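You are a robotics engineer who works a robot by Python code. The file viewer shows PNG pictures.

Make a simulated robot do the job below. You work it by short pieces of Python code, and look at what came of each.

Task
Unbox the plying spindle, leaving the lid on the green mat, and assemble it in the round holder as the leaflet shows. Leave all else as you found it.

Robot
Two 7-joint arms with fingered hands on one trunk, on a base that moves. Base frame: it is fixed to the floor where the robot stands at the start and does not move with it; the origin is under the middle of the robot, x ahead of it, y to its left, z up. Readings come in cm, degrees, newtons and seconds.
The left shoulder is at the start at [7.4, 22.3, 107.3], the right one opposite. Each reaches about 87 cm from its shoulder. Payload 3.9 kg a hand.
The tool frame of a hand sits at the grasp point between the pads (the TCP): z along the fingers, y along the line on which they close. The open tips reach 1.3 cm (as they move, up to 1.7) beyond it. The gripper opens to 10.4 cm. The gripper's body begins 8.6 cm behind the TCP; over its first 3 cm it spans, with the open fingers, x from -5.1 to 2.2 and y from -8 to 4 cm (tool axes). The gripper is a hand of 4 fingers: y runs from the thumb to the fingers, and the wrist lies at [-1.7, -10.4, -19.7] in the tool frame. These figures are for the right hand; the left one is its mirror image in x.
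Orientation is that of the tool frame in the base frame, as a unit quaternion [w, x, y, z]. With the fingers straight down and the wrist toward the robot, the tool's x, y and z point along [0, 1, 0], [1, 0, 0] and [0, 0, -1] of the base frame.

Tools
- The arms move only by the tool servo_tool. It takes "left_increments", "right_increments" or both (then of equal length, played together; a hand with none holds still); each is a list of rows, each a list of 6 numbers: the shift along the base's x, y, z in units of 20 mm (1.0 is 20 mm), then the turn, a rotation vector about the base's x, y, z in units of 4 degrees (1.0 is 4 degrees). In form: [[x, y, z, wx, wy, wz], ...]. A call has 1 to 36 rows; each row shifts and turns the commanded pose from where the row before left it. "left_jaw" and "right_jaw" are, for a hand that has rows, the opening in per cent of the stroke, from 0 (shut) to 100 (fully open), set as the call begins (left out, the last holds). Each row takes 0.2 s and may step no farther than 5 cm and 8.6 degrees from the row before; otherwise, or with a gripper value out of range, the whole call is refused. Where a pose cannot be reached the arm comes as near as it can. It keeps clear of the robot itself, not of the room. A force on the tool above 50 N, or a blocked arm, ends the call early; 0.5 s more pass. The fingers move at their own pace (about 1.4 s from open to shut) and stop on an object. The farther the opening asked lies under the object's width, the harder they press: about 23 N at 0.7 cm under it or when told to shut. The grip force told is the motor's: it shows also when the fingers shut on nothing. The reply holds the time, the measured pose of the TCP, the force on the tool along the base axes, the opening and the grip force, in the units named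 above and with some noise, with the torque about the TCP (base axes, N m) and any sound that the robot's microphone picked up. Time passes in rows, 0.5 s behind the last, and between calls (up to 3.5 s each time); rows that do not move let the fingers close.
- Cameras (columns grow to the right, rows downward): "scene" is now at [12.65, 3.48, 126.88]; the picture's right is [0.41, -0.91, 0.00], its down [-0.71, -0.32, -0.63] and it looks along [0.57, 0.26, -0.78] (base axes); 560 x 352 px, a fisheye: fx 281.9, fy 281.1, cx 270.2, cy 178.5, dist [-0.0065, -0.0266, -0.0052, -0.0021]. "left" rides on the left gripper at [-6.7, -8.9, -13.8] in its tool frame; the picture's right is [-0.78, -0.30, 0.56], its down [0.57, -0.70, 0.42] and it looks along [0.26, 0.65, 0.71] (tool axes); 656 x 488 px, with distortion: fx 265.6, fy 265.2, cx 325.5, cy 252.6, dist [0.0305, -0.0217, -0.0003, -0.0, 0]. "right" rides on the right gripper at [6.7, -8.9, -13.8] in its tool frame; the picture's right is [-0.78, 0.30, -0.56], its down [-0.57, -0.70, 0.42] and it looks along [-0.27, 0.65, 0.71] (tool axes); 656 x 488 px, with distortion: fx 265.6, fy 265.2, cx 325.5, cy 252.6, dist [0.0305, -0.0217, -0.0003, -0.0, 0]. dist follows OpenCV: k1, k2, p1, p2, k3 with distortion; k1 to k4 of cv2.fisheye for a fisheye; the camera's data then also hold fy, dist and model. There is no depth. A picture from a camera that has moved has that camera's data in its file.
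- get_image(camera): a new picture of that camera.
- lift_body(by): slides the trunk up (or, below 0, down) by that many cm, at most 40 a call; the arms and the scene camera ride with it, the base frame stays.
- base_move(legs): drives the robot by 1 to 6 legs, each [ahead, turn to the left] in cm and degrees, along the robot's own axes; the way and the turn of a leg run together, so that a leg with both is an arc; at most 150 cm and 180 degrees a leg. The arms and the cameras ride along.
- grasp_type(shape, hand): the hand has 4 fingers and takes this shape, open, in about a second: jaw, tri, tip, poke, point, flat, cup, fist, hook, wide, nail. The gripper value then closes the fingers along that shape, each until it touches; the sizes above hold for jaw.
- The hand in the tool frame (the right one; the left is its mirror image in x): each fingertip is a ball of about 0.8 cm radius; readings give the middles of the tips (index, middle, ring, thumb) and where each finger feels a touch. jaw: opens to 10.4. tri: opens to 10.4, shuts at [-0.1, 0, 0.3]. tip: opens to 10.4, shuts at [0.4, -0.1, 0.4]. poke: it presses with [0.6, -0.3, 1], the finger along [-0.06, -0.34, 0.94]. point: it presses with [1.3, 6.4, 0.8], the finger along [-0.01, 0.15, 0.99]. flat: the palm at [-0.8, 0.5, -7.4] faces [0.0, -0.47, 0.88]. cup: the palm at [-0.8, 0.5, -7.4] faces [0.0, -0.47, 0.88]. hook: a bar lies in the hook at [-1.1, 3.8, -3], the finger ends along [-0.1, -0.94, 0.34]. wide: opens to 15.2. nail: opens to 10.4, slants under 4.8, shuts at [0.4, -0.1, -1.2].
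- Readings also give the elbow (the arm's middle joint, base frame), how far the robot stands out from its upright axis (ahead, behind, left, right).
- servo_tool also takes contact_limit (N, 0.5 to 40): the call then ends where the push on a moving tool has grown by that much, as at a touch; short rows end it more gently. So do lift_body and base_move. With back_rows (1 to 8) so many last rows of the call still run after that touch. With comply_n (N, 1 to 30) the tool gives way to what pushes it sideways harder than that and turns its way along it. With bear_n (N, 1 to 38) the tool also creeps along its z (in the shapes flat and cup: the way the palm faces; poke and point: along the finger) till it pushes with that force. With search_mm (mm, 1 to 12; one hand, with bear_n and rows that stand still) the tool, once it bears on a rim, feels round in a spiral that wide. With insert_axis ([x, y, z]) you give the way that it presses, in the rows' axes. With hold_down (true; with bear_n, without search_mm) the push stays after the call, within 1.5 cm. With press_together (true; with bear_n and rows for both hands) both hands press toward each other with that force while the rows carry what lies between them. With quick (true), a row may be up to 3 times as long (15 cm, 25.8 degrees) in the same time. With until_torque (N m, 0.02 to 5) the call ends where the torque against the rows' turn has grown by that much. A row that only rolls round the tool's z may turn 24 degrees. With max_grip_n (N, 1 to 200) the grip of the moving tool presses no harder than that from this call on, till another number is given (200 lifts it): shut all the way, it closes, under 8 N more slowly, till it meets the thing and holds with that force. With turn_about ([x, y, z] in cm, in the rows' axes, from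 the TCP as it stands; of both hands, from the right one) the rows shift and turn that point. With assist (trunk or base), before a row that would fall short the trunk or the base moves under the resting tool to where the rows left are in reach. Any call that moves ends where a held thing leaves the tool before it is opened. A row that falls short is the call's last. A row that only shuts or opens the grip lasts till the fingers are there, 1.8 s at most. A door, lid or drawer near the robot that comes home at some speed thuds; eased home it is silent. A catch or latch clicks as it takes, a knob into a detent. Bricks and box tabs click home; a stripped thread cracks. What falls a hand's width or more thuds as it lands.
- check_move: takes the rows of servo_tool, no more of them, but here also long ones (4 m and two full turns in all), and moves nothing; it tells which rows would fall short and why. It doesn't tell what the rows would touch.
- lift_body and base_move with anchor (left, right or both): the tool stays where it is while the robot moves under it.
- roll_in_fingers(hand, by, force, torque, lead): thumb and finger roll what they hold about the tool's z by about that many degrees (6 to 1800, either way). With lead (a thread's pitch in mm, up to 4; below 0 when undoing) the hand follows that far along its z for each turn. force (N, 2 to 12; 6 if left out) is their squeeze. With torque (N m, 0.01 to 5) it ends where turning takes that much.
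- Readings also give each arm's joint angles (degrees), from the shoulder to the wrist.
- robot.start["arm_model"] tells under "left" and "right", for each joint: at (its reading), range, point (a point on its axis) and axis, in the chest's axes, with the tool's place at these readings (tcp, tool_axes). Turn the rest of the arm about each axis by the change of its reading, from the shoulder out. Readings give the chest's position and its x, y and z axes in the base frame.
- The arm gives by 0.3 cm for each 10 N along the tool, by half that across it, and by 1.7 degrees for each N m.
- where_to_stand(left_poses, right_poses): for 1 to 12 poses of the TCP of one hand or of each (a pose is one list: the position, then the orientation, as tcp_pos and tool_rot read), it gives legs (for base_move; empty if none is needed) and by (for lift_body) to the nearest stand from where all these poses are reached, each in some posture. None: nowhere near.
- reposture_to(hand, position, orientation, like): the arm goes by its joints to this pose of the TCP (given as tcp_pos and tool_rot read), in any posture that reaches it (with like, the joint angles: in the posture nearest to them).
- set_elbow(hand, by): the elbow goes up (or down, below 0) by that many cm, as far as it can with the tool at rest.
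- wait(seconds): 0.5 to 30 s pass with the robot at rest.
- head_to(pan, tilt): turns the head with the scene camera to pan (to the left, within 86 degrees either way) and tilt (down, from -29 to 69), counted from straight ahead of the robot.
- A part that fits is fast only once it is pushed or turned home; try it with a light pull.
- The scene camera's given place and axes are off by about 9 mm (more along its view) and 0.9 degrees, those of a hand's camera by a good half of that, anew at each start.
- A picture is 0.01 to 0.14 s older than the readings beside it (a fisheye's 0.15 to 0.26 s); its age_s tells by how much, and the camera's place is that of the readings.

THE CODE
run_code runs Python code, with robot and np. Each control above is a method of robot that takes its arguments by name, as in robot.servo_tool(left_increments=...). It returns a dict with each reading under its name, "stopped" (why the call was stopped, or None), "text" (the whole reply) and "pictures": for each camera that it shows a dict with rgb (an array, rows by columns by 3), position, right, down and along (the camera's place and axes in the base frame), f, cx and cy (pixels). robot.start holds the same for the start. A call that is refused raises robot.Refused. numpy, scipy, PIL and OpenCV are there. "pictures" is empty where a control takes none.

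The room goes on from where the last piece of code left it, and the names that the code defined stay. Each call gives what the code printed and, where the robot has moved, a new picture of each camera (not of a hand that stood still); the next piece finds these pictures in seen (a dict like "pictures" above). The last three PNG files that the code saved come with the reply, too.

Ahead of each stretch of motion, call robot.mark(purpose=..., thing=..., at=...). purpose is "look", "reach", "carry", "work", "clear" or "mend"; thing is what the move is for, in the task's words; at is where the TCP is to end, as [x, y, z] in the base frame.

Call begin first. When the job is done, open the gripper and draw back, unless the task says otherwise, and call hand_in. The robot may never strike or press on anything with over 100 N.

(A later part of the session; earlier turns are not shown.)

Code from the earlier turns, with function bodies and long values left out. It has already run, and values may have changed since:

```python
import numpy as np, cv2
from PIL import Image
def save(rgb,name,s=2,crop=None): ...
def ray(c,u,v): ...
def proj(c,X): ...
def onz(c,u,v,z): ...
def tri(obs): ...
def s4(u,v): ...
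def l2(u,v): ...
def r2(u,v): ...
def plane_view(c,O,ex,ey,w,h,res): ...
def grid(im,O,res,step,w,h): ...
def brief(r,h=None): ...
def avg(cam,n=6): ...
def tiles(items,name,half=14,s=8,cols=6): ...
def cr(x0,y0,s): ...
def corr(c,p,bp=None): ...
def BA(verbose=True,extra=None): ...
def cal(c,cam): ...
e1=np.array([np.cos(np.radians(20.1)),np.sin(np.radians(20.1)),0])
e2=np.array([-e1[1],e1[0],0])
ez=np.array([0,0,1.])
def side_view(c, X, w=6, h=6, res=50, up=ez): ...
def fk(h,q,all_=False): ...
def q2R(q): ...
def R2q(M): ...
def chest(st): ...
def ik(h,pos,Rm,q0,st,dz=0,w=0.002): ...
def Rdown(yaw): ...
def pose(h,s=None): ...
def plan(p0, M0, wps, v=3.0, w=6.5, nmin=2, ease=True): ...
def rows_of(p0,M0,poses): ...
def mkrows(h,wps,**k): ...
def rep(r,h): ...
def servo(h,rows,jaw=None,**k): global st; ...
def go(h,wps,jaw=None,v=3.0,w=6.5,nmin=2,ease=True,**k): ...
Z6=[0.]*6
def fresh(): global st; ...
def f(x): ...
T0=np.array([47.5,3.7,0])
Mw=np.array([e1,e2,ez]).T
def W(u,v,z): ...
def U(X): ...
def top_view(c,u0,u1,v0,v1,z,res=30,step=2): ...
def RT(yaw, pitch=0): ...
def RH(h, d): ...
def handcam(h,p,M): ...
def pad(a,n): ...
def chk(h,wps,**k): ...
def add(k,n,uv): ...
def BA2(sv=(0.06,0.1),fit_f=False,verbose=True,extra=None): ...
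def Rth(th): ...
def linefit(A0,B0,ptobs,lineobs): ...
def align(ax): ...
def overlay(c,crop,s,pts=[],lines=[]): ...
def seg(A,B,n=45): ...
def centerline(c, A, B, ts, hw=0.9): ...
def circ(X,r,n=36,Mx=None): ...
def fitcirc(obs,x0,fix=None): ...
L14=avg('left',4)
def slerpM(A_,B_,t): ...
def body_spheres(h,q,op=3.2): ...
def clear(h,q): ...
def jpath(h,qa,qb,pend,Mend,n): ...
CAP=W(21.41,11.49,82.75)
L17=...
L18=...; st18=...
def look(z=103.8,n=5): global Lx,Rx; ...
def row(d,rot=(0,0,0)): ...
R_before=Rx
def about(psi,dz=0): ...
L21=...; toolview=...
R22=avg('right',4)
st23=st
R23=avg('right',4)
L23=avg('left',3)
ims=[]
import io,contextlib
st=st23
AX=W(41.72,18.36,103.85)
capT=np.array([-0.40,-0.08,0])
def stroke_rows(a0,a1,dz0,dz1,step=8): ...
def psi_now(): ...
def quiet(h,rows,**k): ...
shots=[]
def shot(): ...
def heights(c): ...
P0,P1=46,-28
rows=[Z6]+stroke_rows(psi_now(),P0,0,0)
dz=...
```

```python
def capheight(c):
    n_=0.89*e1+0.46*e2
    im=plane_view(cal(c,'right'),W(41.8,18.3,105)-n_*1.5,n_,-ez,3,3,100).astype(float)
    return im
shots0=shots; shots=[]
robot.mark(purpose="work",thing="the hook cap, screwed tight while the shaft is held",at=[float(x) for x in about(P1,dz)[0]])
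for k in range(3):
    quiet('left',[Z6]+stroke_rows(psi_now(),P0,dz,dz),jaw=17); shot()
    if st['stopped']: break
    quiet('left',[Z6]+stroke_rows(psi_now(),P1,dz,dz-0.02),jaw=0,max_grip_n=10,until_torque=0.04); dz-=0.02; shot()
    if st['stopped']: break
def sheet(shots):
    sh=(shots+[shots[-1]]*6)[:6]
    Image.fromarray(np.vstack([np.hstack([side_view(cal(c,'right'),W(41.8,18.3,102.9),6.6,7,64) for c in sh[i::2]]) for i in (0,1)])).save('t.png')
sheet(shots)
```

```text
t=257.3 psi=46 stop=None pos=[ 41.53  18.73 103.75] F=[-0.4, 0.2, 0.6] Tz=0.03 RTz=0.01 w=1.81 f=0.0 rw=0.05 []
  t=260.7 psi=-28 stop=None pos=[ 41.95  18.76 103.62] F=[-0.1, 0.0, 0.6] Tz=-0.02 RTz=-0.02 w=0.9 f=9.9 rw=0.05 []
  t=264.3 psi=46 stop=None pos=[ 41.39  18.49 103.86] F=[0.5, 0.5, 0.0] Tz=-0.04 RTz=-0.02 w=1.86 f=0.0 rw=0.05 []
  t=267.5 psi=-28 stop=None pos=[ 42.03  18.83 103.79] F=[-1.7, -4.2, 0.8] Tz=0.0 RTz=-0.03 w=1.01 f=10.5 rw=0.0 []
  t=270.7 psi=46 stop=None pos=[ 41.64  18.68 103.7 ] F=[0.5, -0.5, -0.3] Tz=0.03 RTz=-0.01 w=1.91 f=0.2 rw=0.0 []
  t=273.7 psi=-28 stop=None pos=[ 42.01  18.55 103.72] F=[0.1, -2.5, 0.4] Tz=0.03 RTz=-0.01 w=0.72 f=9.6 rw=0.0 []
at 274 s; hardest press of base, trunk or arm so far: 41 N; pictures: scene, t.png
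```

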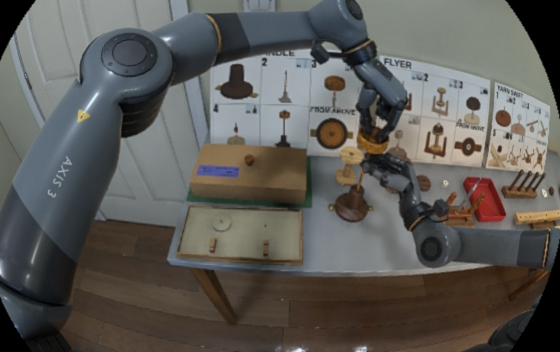

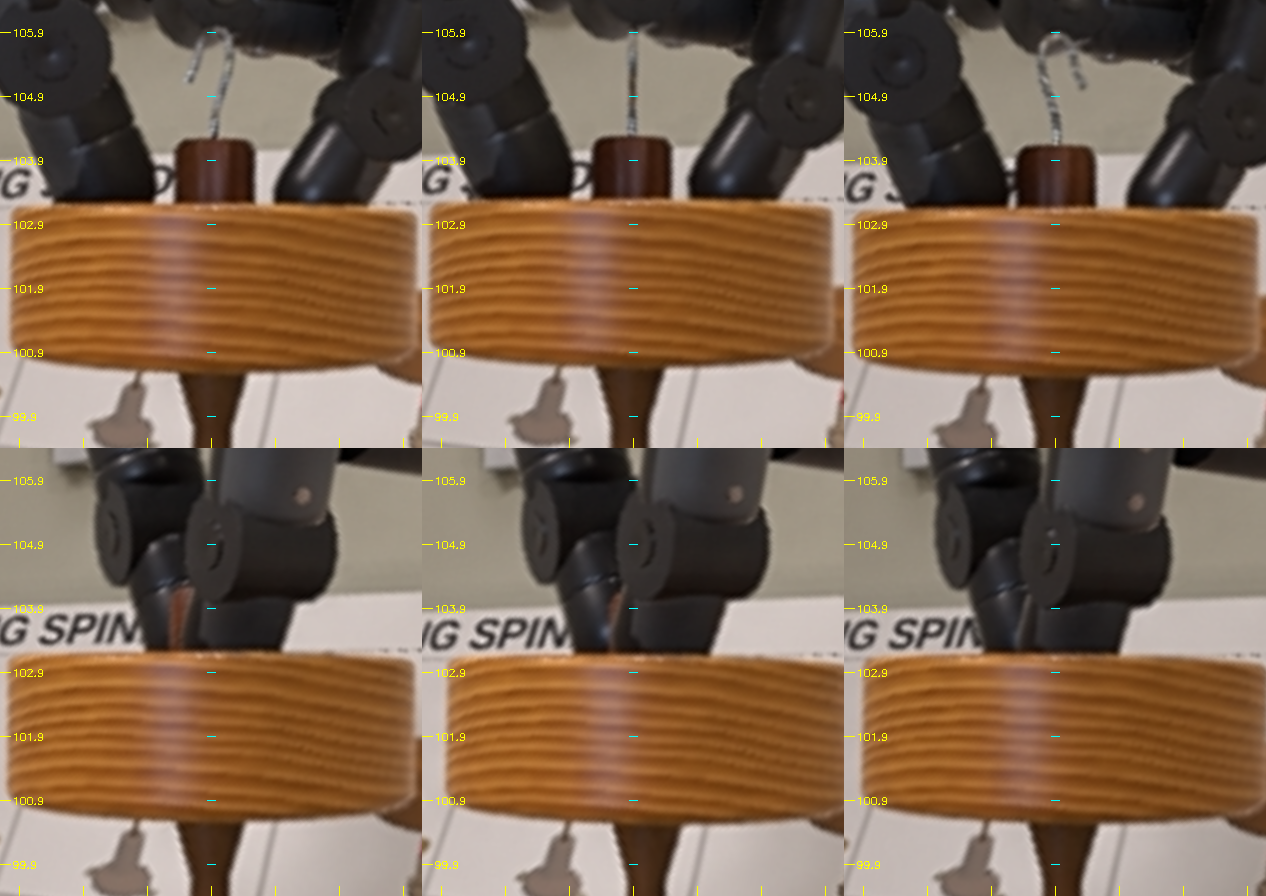

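```python
print(st['right_touch'],st['right_finger_force'],st['left_touch'])
shots=[]
robot.mark(purpose="work",thing="the hook cap, screwed tight while the shaft is held",at=[float(x) for x in about(P1,dz)[0]])
for k in range(2):
    quiet('left',[Z6]+stroke_rows(psi_now(),P0,dz,dz),jaw=17); shot()
    if st['stopped']: break
    quiet('left',[Z6]+stroke_rows(psi_now(),P1,dz,dz-0.02),jaw=0,max_grip_n=10,until_torque=0.04); dz-=0.02; shot()
    if st['stopped']: break
sheet(shots+[shots[-2],shots[-1]])
Lz=avg('left',4); save(Lz['rgb'],'l.png',8,(275,250,400,370))
```

```text
[[0.73, 0.33, 0.47], [-1.1, 0.32, 0.33], [-3.02, 0.24, 0.08], [0.03, -0.3, 0.26]] 18.3 [[-0.46, 0.39, 0.37], None, None, [-0.08, -0.76, 0.16]]
  t=277.0 psi=46 stop=None pos=[ 41.28  18.82 103.67] F=[0.4, 0.9, -0.2] Tz=-0.01 RTz=0.01 w=1.82 f=0.0 rw=0.0 []
  t=280.3 psi=-28 stop=None pos=[ 42.06  18.76 103.81] F=[-2.7, 0.4, -0.2] Tz=0.02 RTz=0.02 w=0.9 f=10.3 rw=0.0 []
  t=284.2 psi=46 stop=None pos=[ 41.64  18.6  103.75] F=[0.2, -0.7, 0.9] Tz=-0.01 RTz=0.02 w=1.51 f=0.1 rw=0.0 []
  t=287.5 psi=-28 stop=None pos=[ 41.77  18.49 103.59] F=[-1.8, -6.9, 0.4] Tz=0.04 RTz=-0.01 w=0.64 f=10.1 rw=0.0 []
at 288 s; hardest press of base, trunk or arm so far: 41 N; pictures: scene, t.png, l.png
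```

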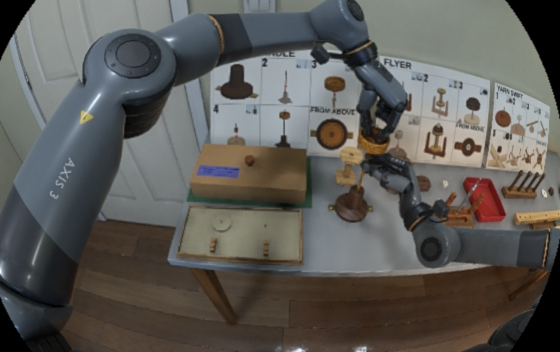

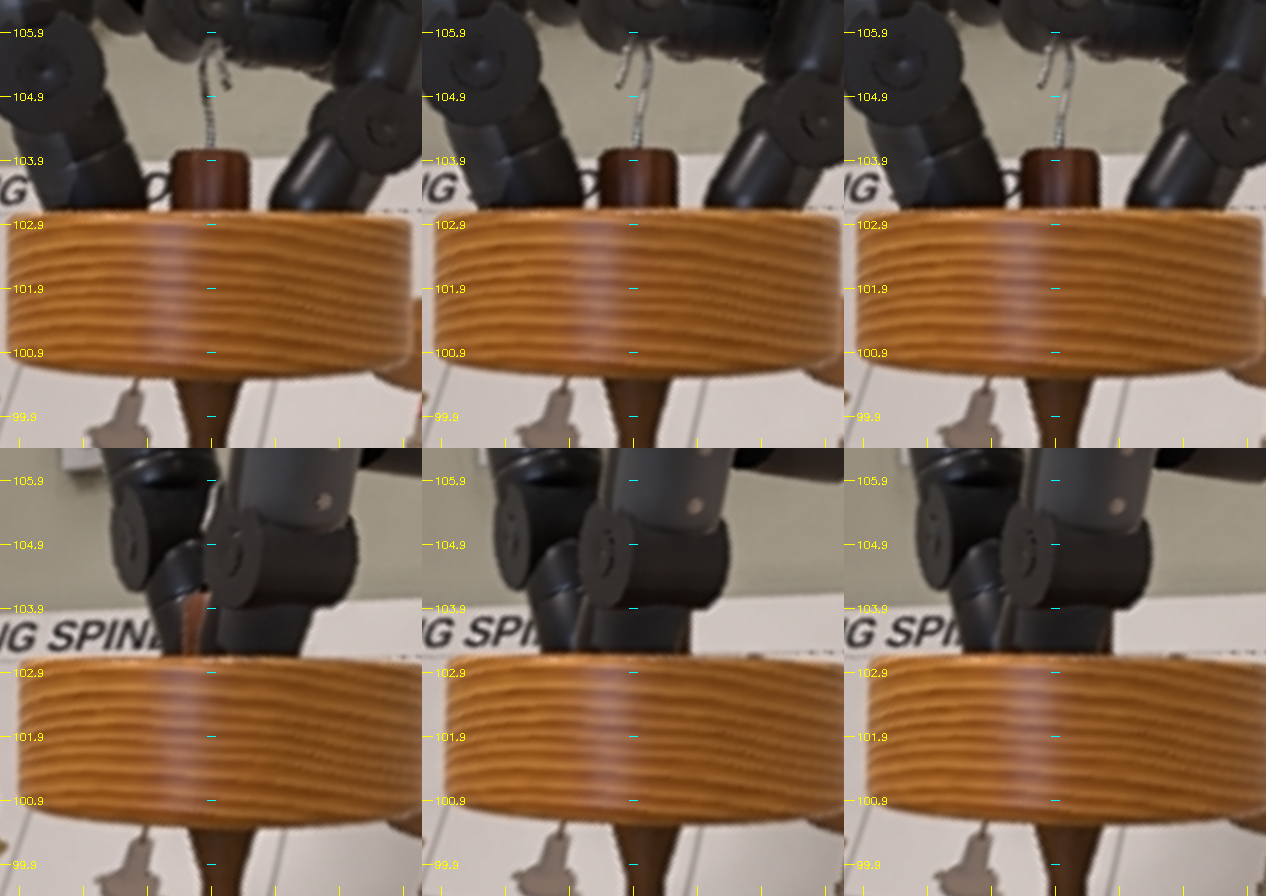

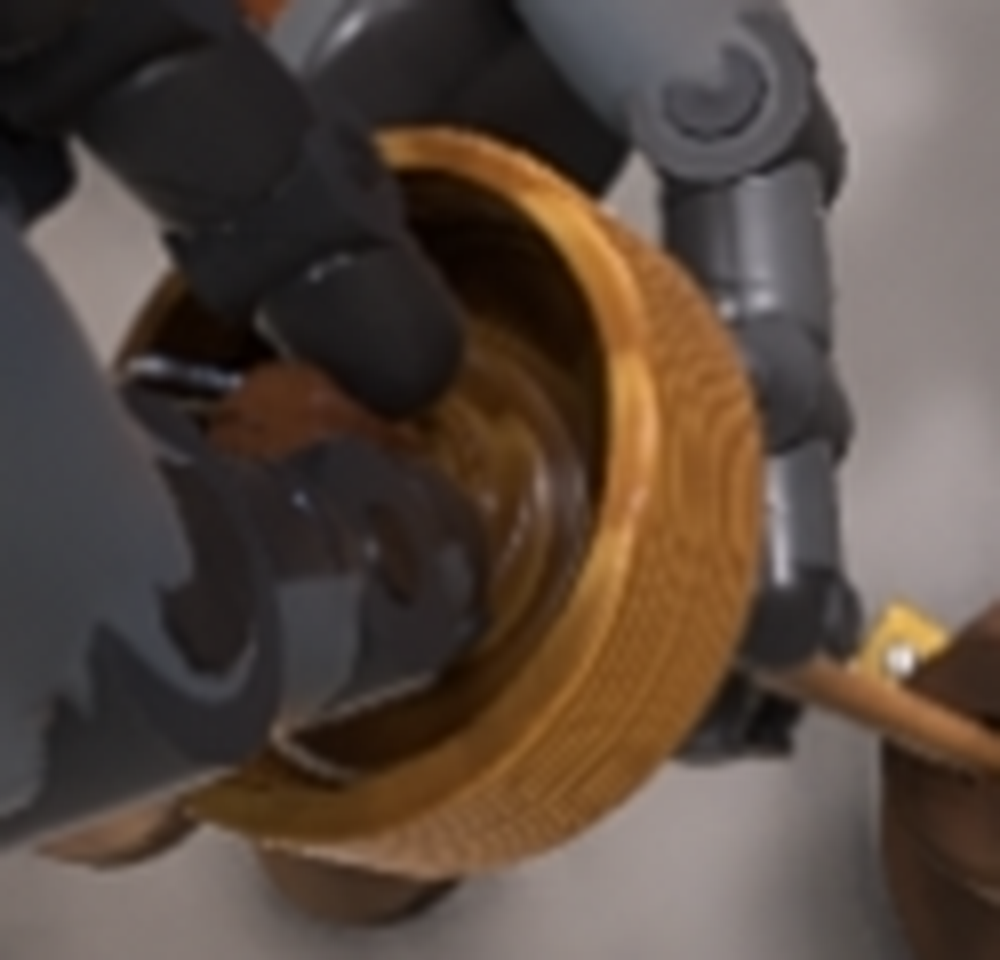

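```python
def about(psi,dz=0):
    M_=RT(psi); k=(psi+28)/74
    return (AX+ez*dz+k*(-0.1*e1+0.15*e2)-M_@capT,M_)
print(U(about(46)[0]),U(about(-28)[0]))
dz=-0.1
quiet('left',[Z6]+stroke_rows(psi_now(),P0,dz,dz),jaw=17); Rz=shot(); Lz=avg('left',6)
ims=[side_view(cal(Lq,'left'),X-ez*0.5,2.4,8,105) for Lq,X in ((L23,W(41.85,18.5,102.5)),(Lz,W(41.85,18.5,102.5)))]
ims.append(side_view(cal(Rz,'right'),W(41.8,18.3,102.5),7,8,105))
Image.fromarray(np.hstack(ims)).save('t.png')
Image.fromarray(np.hstack([toolview(L18,st18,-0.14),toolview(Lz,st,pose('left')[0][2]-103.85)])).save('t1.png')
```

```text
[ 41.39  18.85 103.85] [ 41.98  18.68 103.85]
  t=291.6 psi=46 stop=None pos=[ 41.59  19.1  103.78] F=[0.1, -0.4, 0.0] Tz=0.02 RTz=0.0 w=2.03 f=0.1 rw=0.04 []
at 292 s; hardest press of base, trunk or arm so far: 41 N; pictures: scene, left, t.png, t1.png
```

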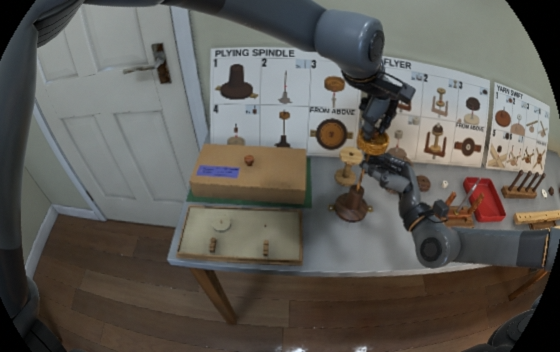

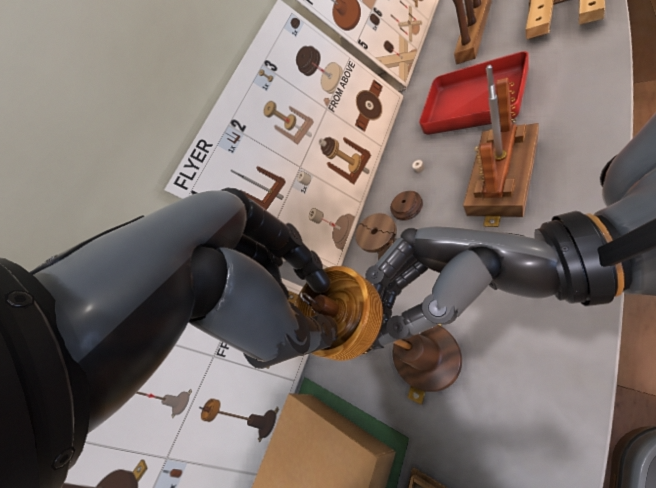

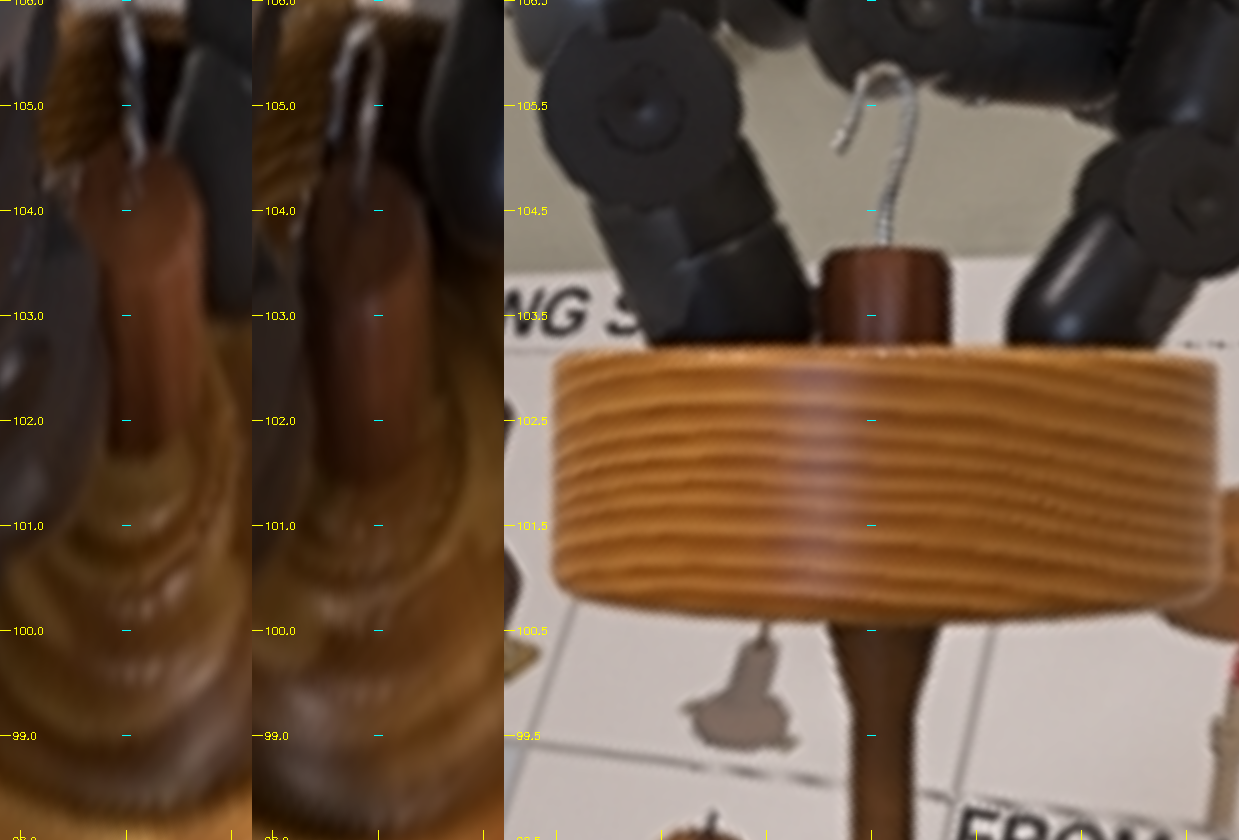

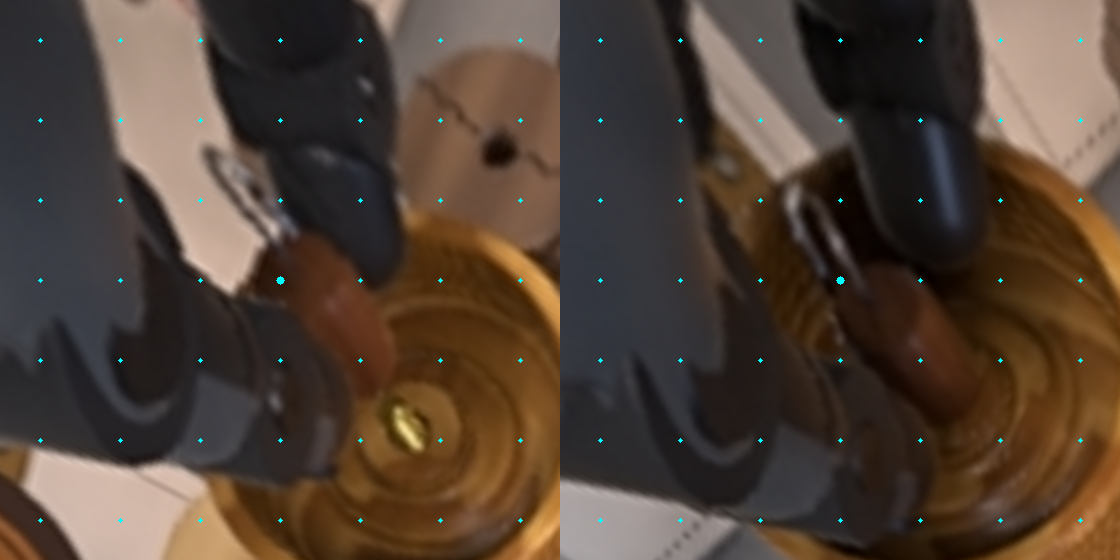

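```python
CMD=list(pose('left'))
def stroke_rows(a0,a1,dz0,dz1,step=8,lead_in=False):
    n=int(np.ceil(abs(a1-a0)/step)); ps=[about(a0+(a1-a0)*k/n,dz0+(dz1-dz0)*k/n) for k in range(1,n+1)]
    rows=rows_of(CMD[0],CMD[1],ps); CMD[0],CMD[1]=ps[-1]
    return rows
robot.mark(purpose="work",thing="the hook cap, screwed tight while the shaft is held",at=[float(x) for x in about(P1,dz)[0]])
tgt_=about(P0,dz); r0=rows_of(CMD[0],CMD[1],[tgt_]); CMD=list(tgt_)
quiet('left',r0)
shots=[Rz]
for k in range(3):
    quiet('left',[Z6]+stroke_rows(P0,P1,dz,dz-0.02),jaw=0,max_grip_n=10,until_torque=0.04); dz-=0.02; shot()
    if st['stopped'] or k==2: break
    quiet('left',[Z6]+stroke_rows(P1,P0,dz,dz),jaw=17); shot()
    if st['stopped']: break
sheet(shots)
```

```text
t=292.3 psi=46 stop=None pos=[ 41.25  18.84 103.75] F=[-0.4, 0.2, -0.6] Tz=-0.01 RTz=0.03 w=2.03 f=0.1 rw=0.04 []
  t=296.8 psi=-28 stop=None pos=[ 41.95  18.56 103.65] F=[-1.6, -0.8, 0.6] Tz=0.02 RTz=-0.04 w=1.08 f=4.8 rw=0.17 []
  t=300.2 psi=46 stop=None pos=[ 41.29  18.84 103.73] F=[0.7, -0.6, 0.2] Tz=0.0 RTz=0.0 w=1.86 f=0.1 rw=0.11 []
  t=303.5 psi=-28 stop=None pos=[ 42.11  18.67 103.66] F=[3.3, 7.3, 0.1] Tz=0.05 RTz=0.01 w=0.78 f=10.0 rw=0.0 []
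  t=307.4 psi=46 stop=None pos=[ 41.22  18.84 103.73] F=[0.5, -0.4, 0.9] Tz=-0.04 RTz=0.0 w=1.54 f=0.0 rw=0.0 []
  t=310.3 psi=-28 stop=None pos=[ 42.03  18.64 103.78] F=[1.6, 1.2, 0.4] Tz=0.05 RTz=-0.07 w=0.7 f=7.4 rw=0.0 []
at 310 s; hardest press of base, trunk or arm so far: 41 N; pictures: scene, left, t.png
```

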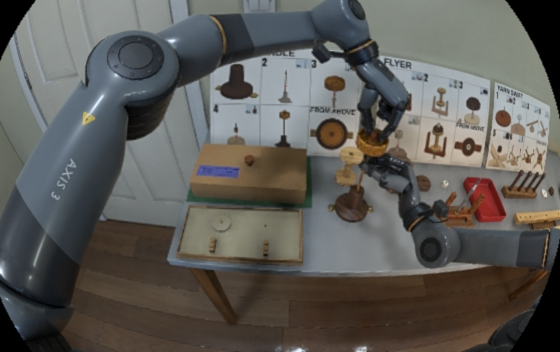

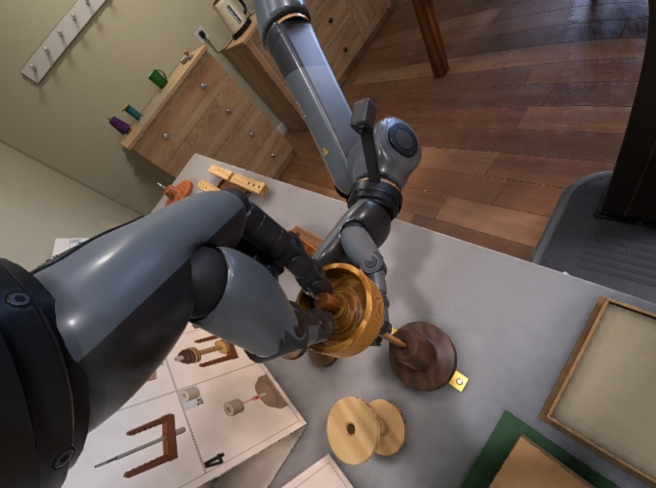

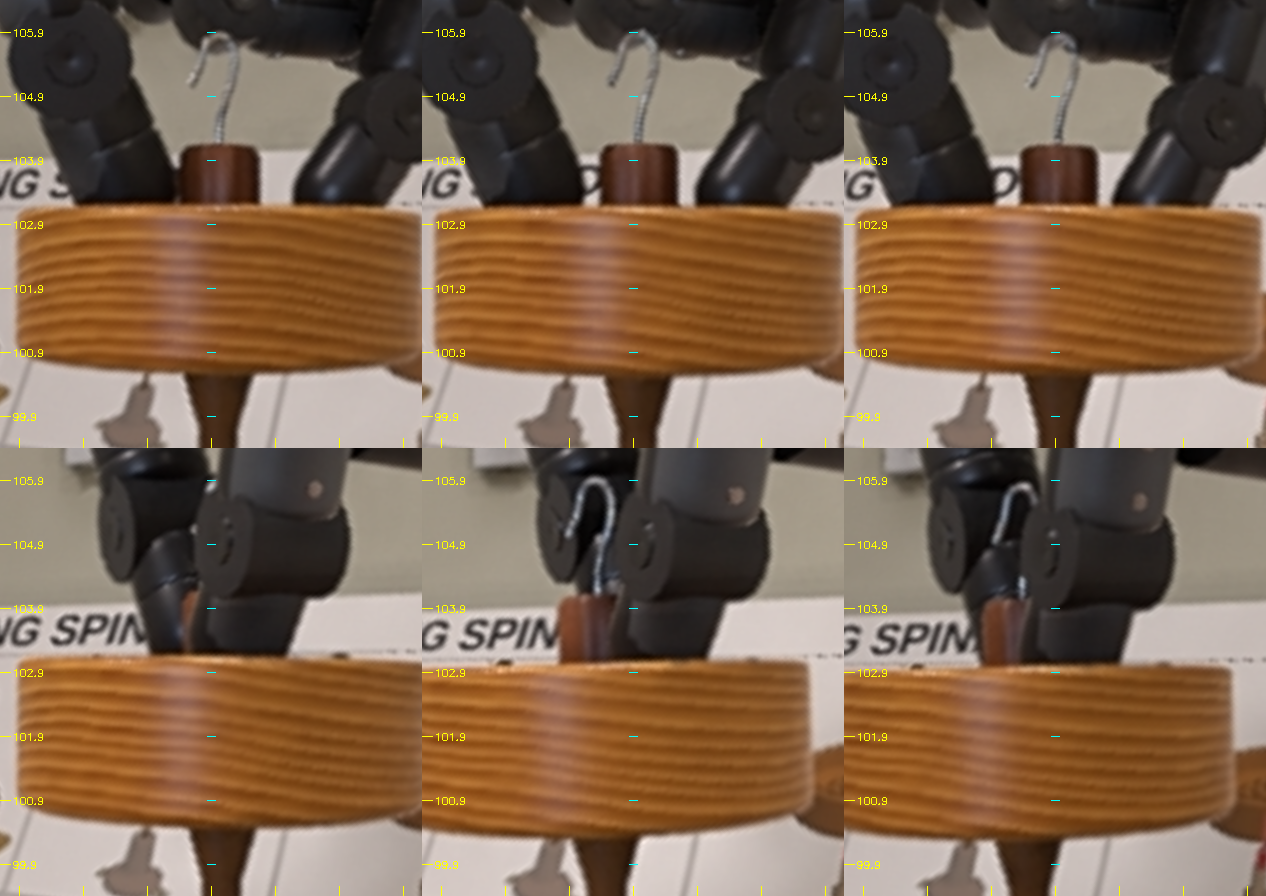

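```python
AX3=W(41.65,18.55,103.75); cap3=np.array([0.15,0.05,0])
def about3(psi,dz=0): M_=RT(psi); return (AX3+ez*dz-M_@cap3,M_)
ps=[(CMD[0]+ez*0.6,CMD[1]),(CMD[0]+ez*1.6,RT(-25))]+[about3(a_,z_) for a_,z_ in zip(np.linspace(-18,30,7),[2.6,3.4,3.8,3.9,3.9,3.9,3.9])]
rows=[Z6]+rows_of(CMD[0],CMD[1],ps)
t=robot.check_move(left_increments=rows)['text']; print(t[:200])
robot.mark(purpose="reach",thing="the hook cap, with a firmer grip to snug it",at=[float(x) for x in about3(30)[0]])
quiet('left',rows,jaw=17); CMD=list(ps[-1])
if st['stopped'] is None:
    st=robot.grasp_type(shape='tri',hand='left'); rep(st,'left')
    R30=avg('right',6); L30=avg('left',6)
    ims=[]
    for c in (cal(R30,'right'),cal(L30,'left')):
        im=side_view(c,W(41.75,18.4,102.5),7,8,90); im[::6,int(3.5*90)]=(0,255,0); ims.append(im)
        d=W(41.75,18.4,102.5)-c['position']; print(U(T0+np.cross(d,ez)/np.linalg.norm(np.cross(d,ez))))
    Image.fromarray(np.hstack(ims)).save('t.png')
```

```text
every row is in reach
left fingertips at the last pose, as now bent (base frame): [[81.4, 35.4, 107.3], [79.2, 35.8, 113.2], [77.6, 36.8, 113.9], [79.4, 34.2, 107.4]]
  t=313.7 psi=30 stop=None pos=[ 41.66  18.39 107.71] F=[-0.3, -0.7, -0.8] Tz=-0.04 RTz=0.01 w=2.01 f=0.0 rw=0.0 []
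t=314.6 stopped=None pos=[80.33, 35.28, 107.71] rot=[0.002, 0.341, 0.94, -0.001] F=[-1.0, 0.5, -0.1] T=[-0.01, 0.0, 0.01] w=10.13 f=0.0
   q [130.2, 30.4, -120.1, 78.9, -21.2, 34.0, 155.9] elbow [54.22, 0.23, 135.65] tips [[-1.24, 5.72, 0.41], [1.08, 5.5, 0.58], [3.02, -0.78, -5.47], [0.02, -5.95, 0.15]]
   > right_touch: [[0.63, 0.14, 0.31], [-1.14, 0.16, 0.17], [-2.99, 0.14, 0.09], [0.02, -0.39, 0.21]]
[0.89 0.46 0.  ]
[ 0.92 -0.39  0.  ]
at 315 s; hardest press of base, trunk or arm so far: 41 N; pictures: scene, left, t.png
```

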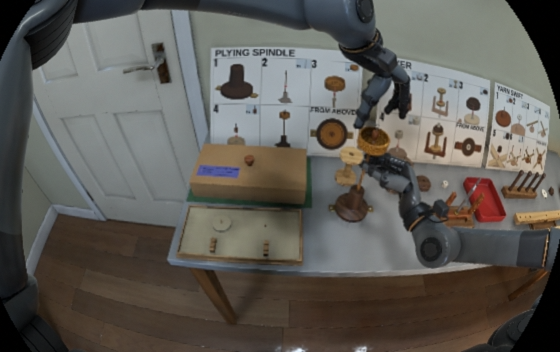

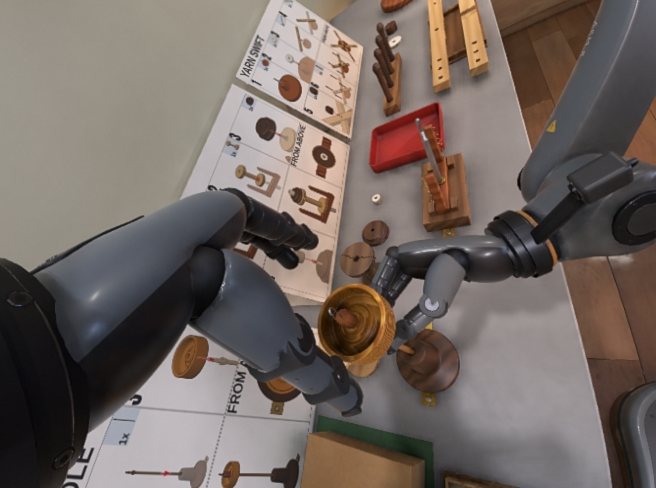

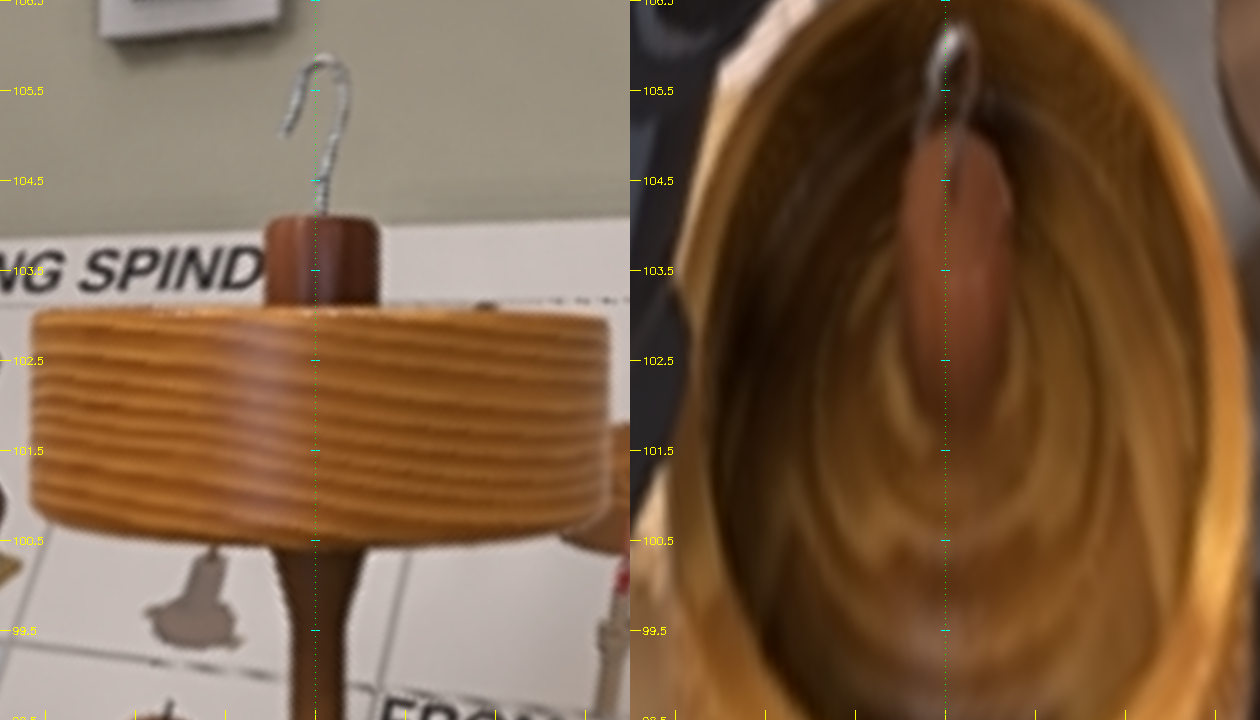

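```python
AX3=W(41.78,18.45,103.8)
p_,M_=about3(30)
ps=[(p_+ez*z_,M_) for z_ in (3.85,3.8,3.7,3.5,3.0,2.3,1.6,1.0,0.5,0.2,0.0)]
CMD=list(pose('left'))
rows=rows_of(CMD[0],CMD[1],ps); CMD=list(ps[-1])
robot.mark(purpose="reach",thing="the hook cap, with a firmer grip to snug it",at=[float(x) for x in p_])
servo('left',rows,jaw=14,contact_limit=2.5)
R31=avg('right',4); L31=avg('left',4)
Image.fromarray(np.hstack([toolview(L31,st,pose('left')[0][2]-103.85),side_view(cal(R31,'right'),W(41.75,18.4,103),8,7,80)])).save('t.png')
```

```text
t=318.1 stopped=None pos=[80.3, 35.13, 103.82] rot=[-0.001, 0.341, 0.94, 0.002] F=[-0.8, 0.9, 0.3] T=[0.03, -0.01, -0.02] w=1.39 f=0.0
   q [127.7, 29.0, -121.2, 81.1, -22.6, 28.6, 155.9] elbow [54.14, 1.09, 134.24] tips [[-0.84, 1.47, 0.38], [1.15, 1.47, 0.34], [3.02, -0.78, -5.47], [-0.04, -1.42, 0.28]]
   > right_touch: [[0.63, 0.24, 0.21], [-1.03, 0.2, 0.19], [-2.98, 0.22, 0.07], [-0.05, -0.36, 0.14]]
   > left joints allow a turn about the tool's z of: [70.0, -20.0]
at 318 s; hardest press of base, trunk or arm so far: 41 N; pictures: scene, left, t.png
```

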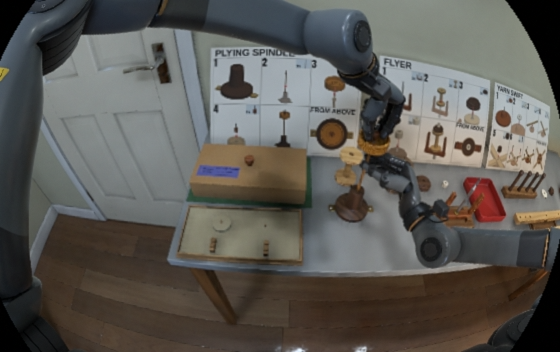

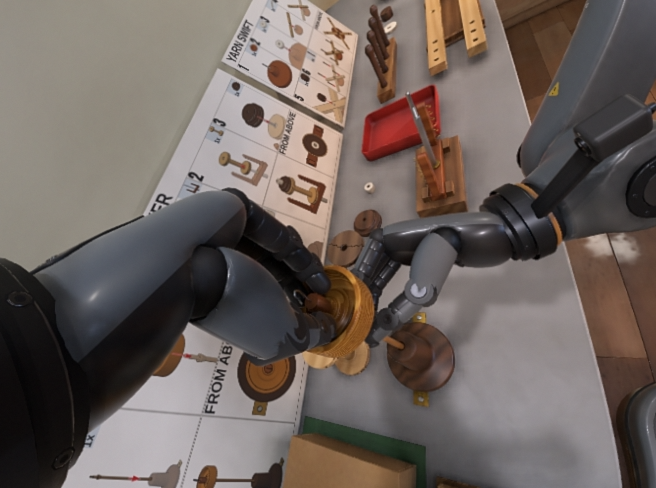

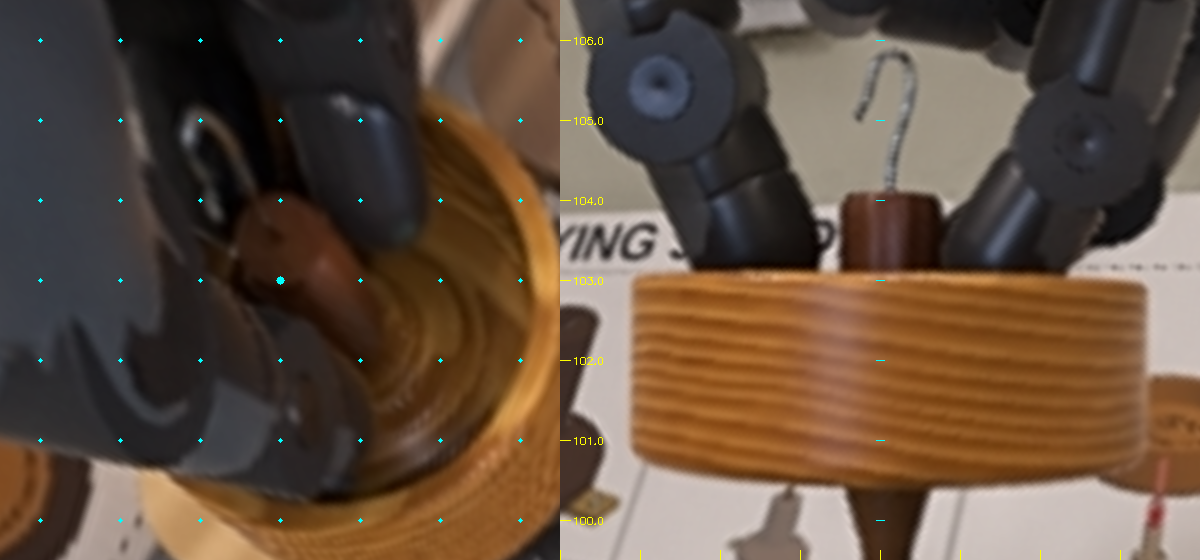

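```python
robot.mark(purpose="work",thing="the hook cap, snugged tight while the shaft is held",at=[float(x) for x in pose('left')[0]])
st=robot.servo_tool(left_increments=[Z6]*2,right_increments=[Z6]*2,left_jaw=0,right_jaw=0,max_grip_n=22); rep(st,'left'); print(st['right_finger_force'],st['right_grip_width'])
tips=np.array(st['left_fingertips']); pl,Ml_=pose('left')
a_,b_,c_=tips[0,:2],tips[1,:2],tips[3,:2]
cen=np.linalg.solve(2*np.array([b_-a_,c_-a_]),np.array([b_@b_-a_@a_,c_@c_-a_@a_])); print('centre',cen,np.linalg.norm(cen-a_))
R32=avg('right',4); L32=avg('left',4); st32=st
if np.linalg.norm(st['left_mean force'])<6:
    servo('left',[row([0,0,0],(0,0,-3))]*12,turn_about=[float(x) for x in Ml_@np.r_[cen,0]],until_torque=0.08)
    print('right T',st['right_ft_torque'],st['right_wrist_force'],psi_now())
R33=avg('right',4); L33=avg('left',4); st33=st
Image.fromarray(np.vstack([np.hstack([toolview(Lq,sq,0),side_view(cal(Rq,'right'),W(41.75,18.4,103),8,7,80)]) for Lq,sq,Rq in ((L32,st32,R32),(L33,st33,R33))])).save('t.png')
```

```text
t=319.2 stopped=None pos=[80.28, 35.13, 103.78] rot=[-0.001, 0.341, 0.94, 0.002] F=[-0.7, -0.4, -0.4] T=[0.0, -0.03, 0.03] w=0.55 f=15.3
   q [127.7, 29.0, -121.2, 81.1, -22.6, 28.7, 155.9] elbow [54.14, 1.09, 134.24] tips [[-0.77, 1.15, 0.38], [1.03, 0.63, 0.3], [3.0, -0.69, -5.46], [-0.06, -1.06, 0.21]]
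   > left_mean force: [0.23, 0.22, 0.09]
   > left_touch: [[-0.51, 0.72, 0.38], [0.47, 0.6, 0.27], -, [-0.04, -0.45, 0.28]]
   > right_mean force: [0.05, -0.16, -0.37]
   > right_touch: [[0.68, 0.31, 0.15], [-1.11, 0.18, 0.32], [-2.92, 0.14, 0.07], [0.05, -0.28, 0.21]]
   > left joints allow a turn about the tool's z of: [70.0, -20.0]
   > right joints allow a turn about the tool's z of: [360.0, -140.0]
21.8 0.0
centre [-0.08332853  0.15155509] 1.211779662531777
t=322.2 stopped=None pos=[80.25, 35.15, 103.86] rot=[0.001, 0.616, 0.788, 0.002] F=[0.1, -1.4, 1.1] T=[0.04, -0.07, 0.06] w=0.11 f=21.8
   q [111.3, 25.3, -106.3, 62.8, -19.8, 54.5, 114.9] elbow [52.41, 4.71, 127.13] tips [[-0.81, 1.22, 0.53], [1.06, -0.05, 0.05], [2.98, -0.46, -6.4], [0.09, -0.66, 0.17]]
   > left_touch: [[-0.44, 1.04, 0.47], [0.72, 0.59, 0.29], -, [-0.04, -0.1, 0.19]]
   > right_touch: [[0.66, 0.47, -0.23], [-1.15, 0.45, -0.07], [-3.03, 0.43, -0.19], [0.02, -0.09, -0.26]]
   > left joints allow a turn about the tool's z of: [40.0, -60.0]
right T [0.11, 0.01, 0.01] [-6.2, 0.2, -0.8] -6.131432405389645
at 322 s; hardest press of base, trunk or arm so far: 41 N; pictures: scene, right, left, t.png
```

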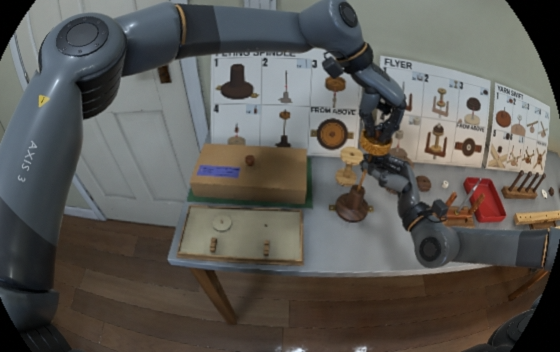

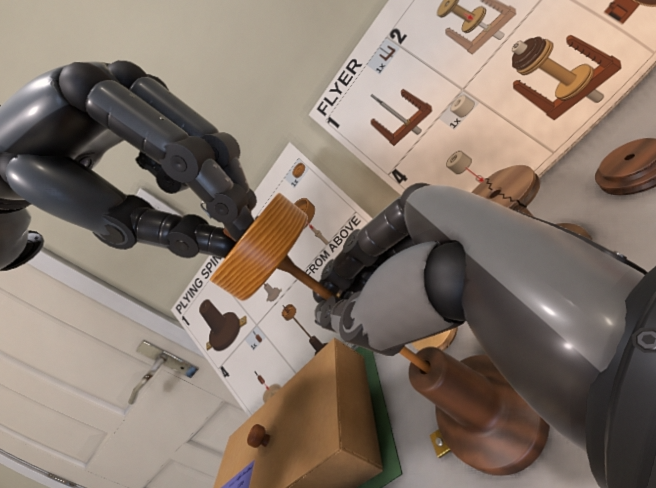

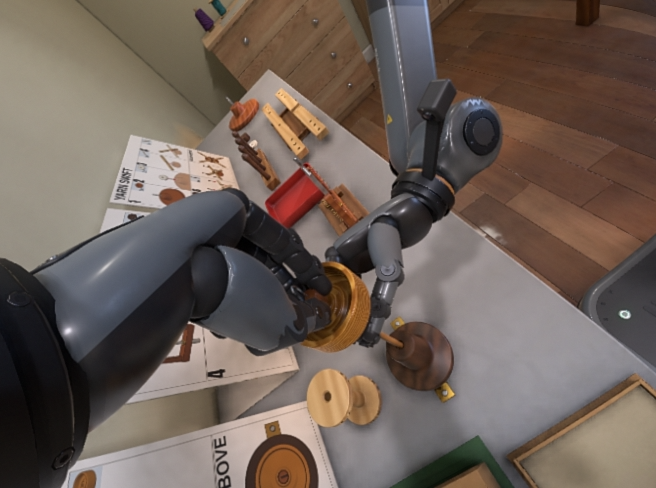

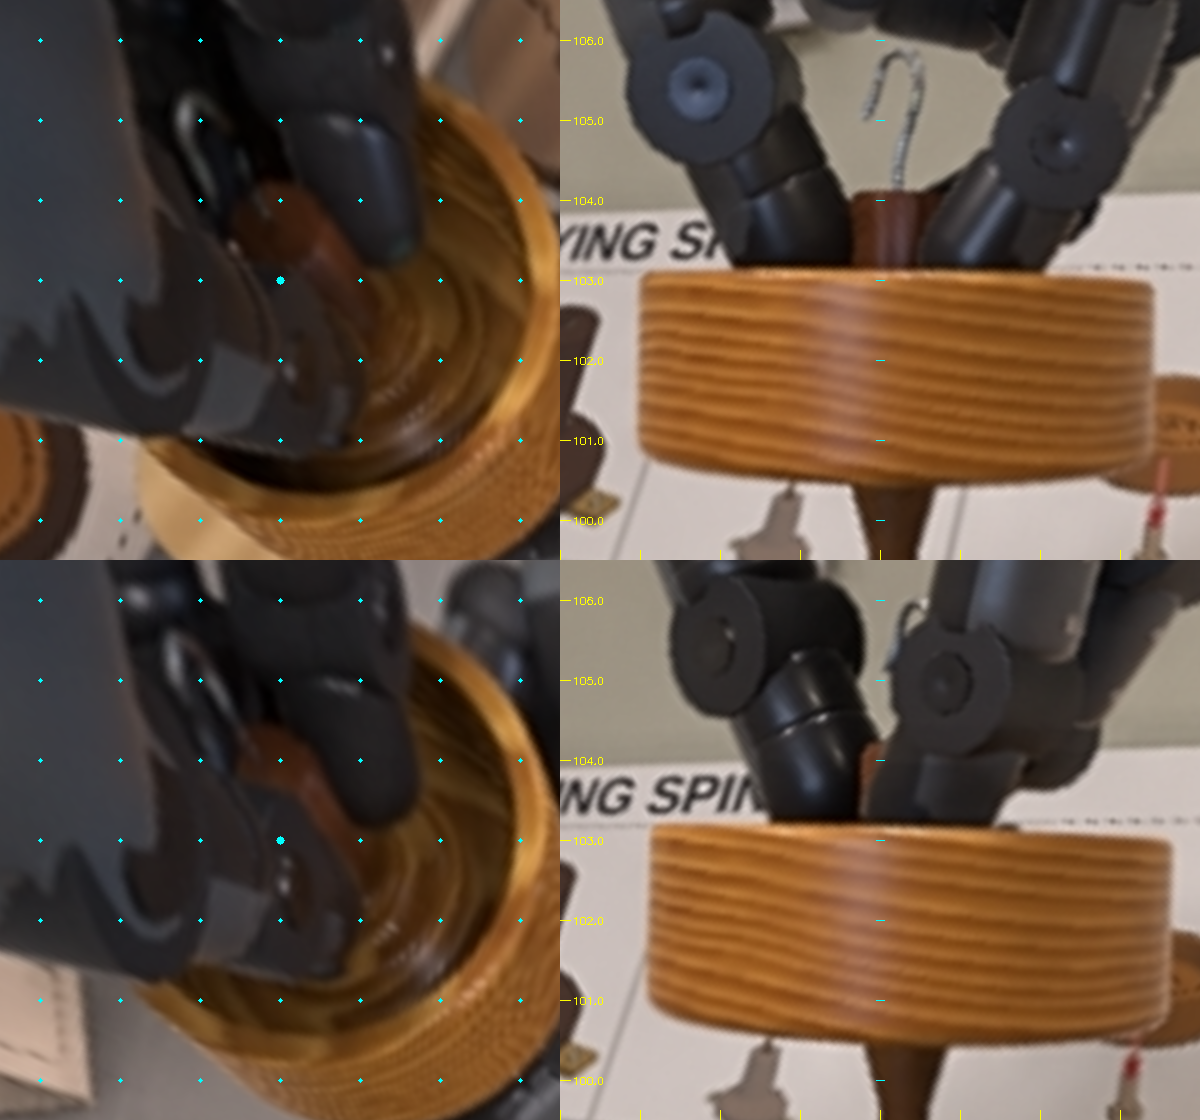

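```python
pl,Ml_=pose('left'); pr,Mr=pose('right')
endL=W(28,9,113); endR=pr-Mr[:,2]*10+Mr[:,1]*(-2.0)+ez*1.0
lr=mkrows('left',[(pl+ez*2.5,Ml_),(pl+ez*6,Ml_),(endL,RT(15))],v=1.8)
rr=mkrows('right',[(pr-Mr[:,2]*5,Mr),(endR,Mr)],v=1.3)
n=max(len(lr),len(rr)); lr,rr=pad(lr,n),pad(rr,n)
t=robot.check_move(left_increments=lr,right_increments=rr)['text']; print(t[:200],U(endR))
if t.startswith('every row'):
    robot.mark(purpose="clear",thing="the assembled plying spindle",at=[float(x) for x in endL])
    st=robot.servo_tool(left_increments=[Z6],right_increments=[Z6],left_jaw=13,right_jaw=35); rep(st,'left')
    st=robot.servo_tool(left_increments=lr[:4],right_increments=rr[:4],contact_limit=4) if False else st
    st=robot.servo_tool(left_increments=lr,right_increments=rr); rep(st,'left'); rep(st,'right')
```

```text
every row is in reach
left fingertips at the last pose, as now bent (base frame): [[72.3, 22.0, 112.4], [70.2, 22.9, 112.8], [68.7, 24.1, 119.3], [70.3, 21.6, 112.8]]
right fingertips at the last pose [49.29 11.6  97.03]
t=324.5 stopped=None pos=[80.36, 35.34, 103.74] rot=[-0.001, 0.615, 0.788, 0.0] F=[0.5, 0.8, -0.4] T=[-0.01, -0.02, -0.01] w=1.48 f=0.1
   q [111.3, 25.3, -106.4, 62.6, -19.8, 54.7, 114.8] elbow [52.62, 4.63, 127.01] tips [[-0.75, 1.56, 0.43], [1.05, 1.52, 0.43], [3.05, -0.73, -5.37], [-0.02, -1.6, 0.23]]
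   > left_mean force: [-0.13, -0.58, 0.06]
   > right_mean force: [-1.66, 0.32, -0.04]
   > left joints allow a turn about the tool's z of: [40.0, -60.0]
   > right joints allow a turn about the tool's z of: [360.0, -140.0]
t=328.2 stopped=None pos=[70.89, 21.8, 113.12] rot=[-0.001, 0.462, 0.887, 0.002] F=[0.0, -0.2, 0.3] T=[0.01, -0.02, 0.01] w=1.48 f=0.1
   q [129.7, 63.7, -112.1, 105.3, -30.6, 45.2, 143.0] elbow [41.74, -10.96, 135.93] tips [[-0.75, 1.56, 0.43], [1.05, 1.52, 0.43], [3.05, -0.73, -5.37], [-0.02, -1.6, 0.23]]
   > left joints allow a turn about the tool's z of: [340.0, -30.0]
   > right joints allow a turn about the tool's z of: [40.0, -130.0]
t=328.2 stopped=None pos=[90.31, 31.5, 96.98] rot=[-0.705, 0.059, 0.705, 0.06] F=[-0.4, 0.4, 0.0] T=[-0.03, -0.01, -0.01] w=3.53 f=0.1
   q [30.7, 108.4, -82.4, 124.1, -89.6, -53.4, -99.4] elbow [127.14, 8.36, 121.55] tips [[0.9, 2.61, 0.35], [-1.07, 2.51, 0.41], [-3.16, 2.53, 0.11], [-0.06, -2.74, 0.38]]
   > left joints allow a turn about the tool's z of: [340.0, -30.0]
   > right joints allow a turn about the tool's z of: [40.0, -130.0]
at 328 s; hardest press of base, trunk or arm so far: 41 N; pictures: scene, right, left
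```

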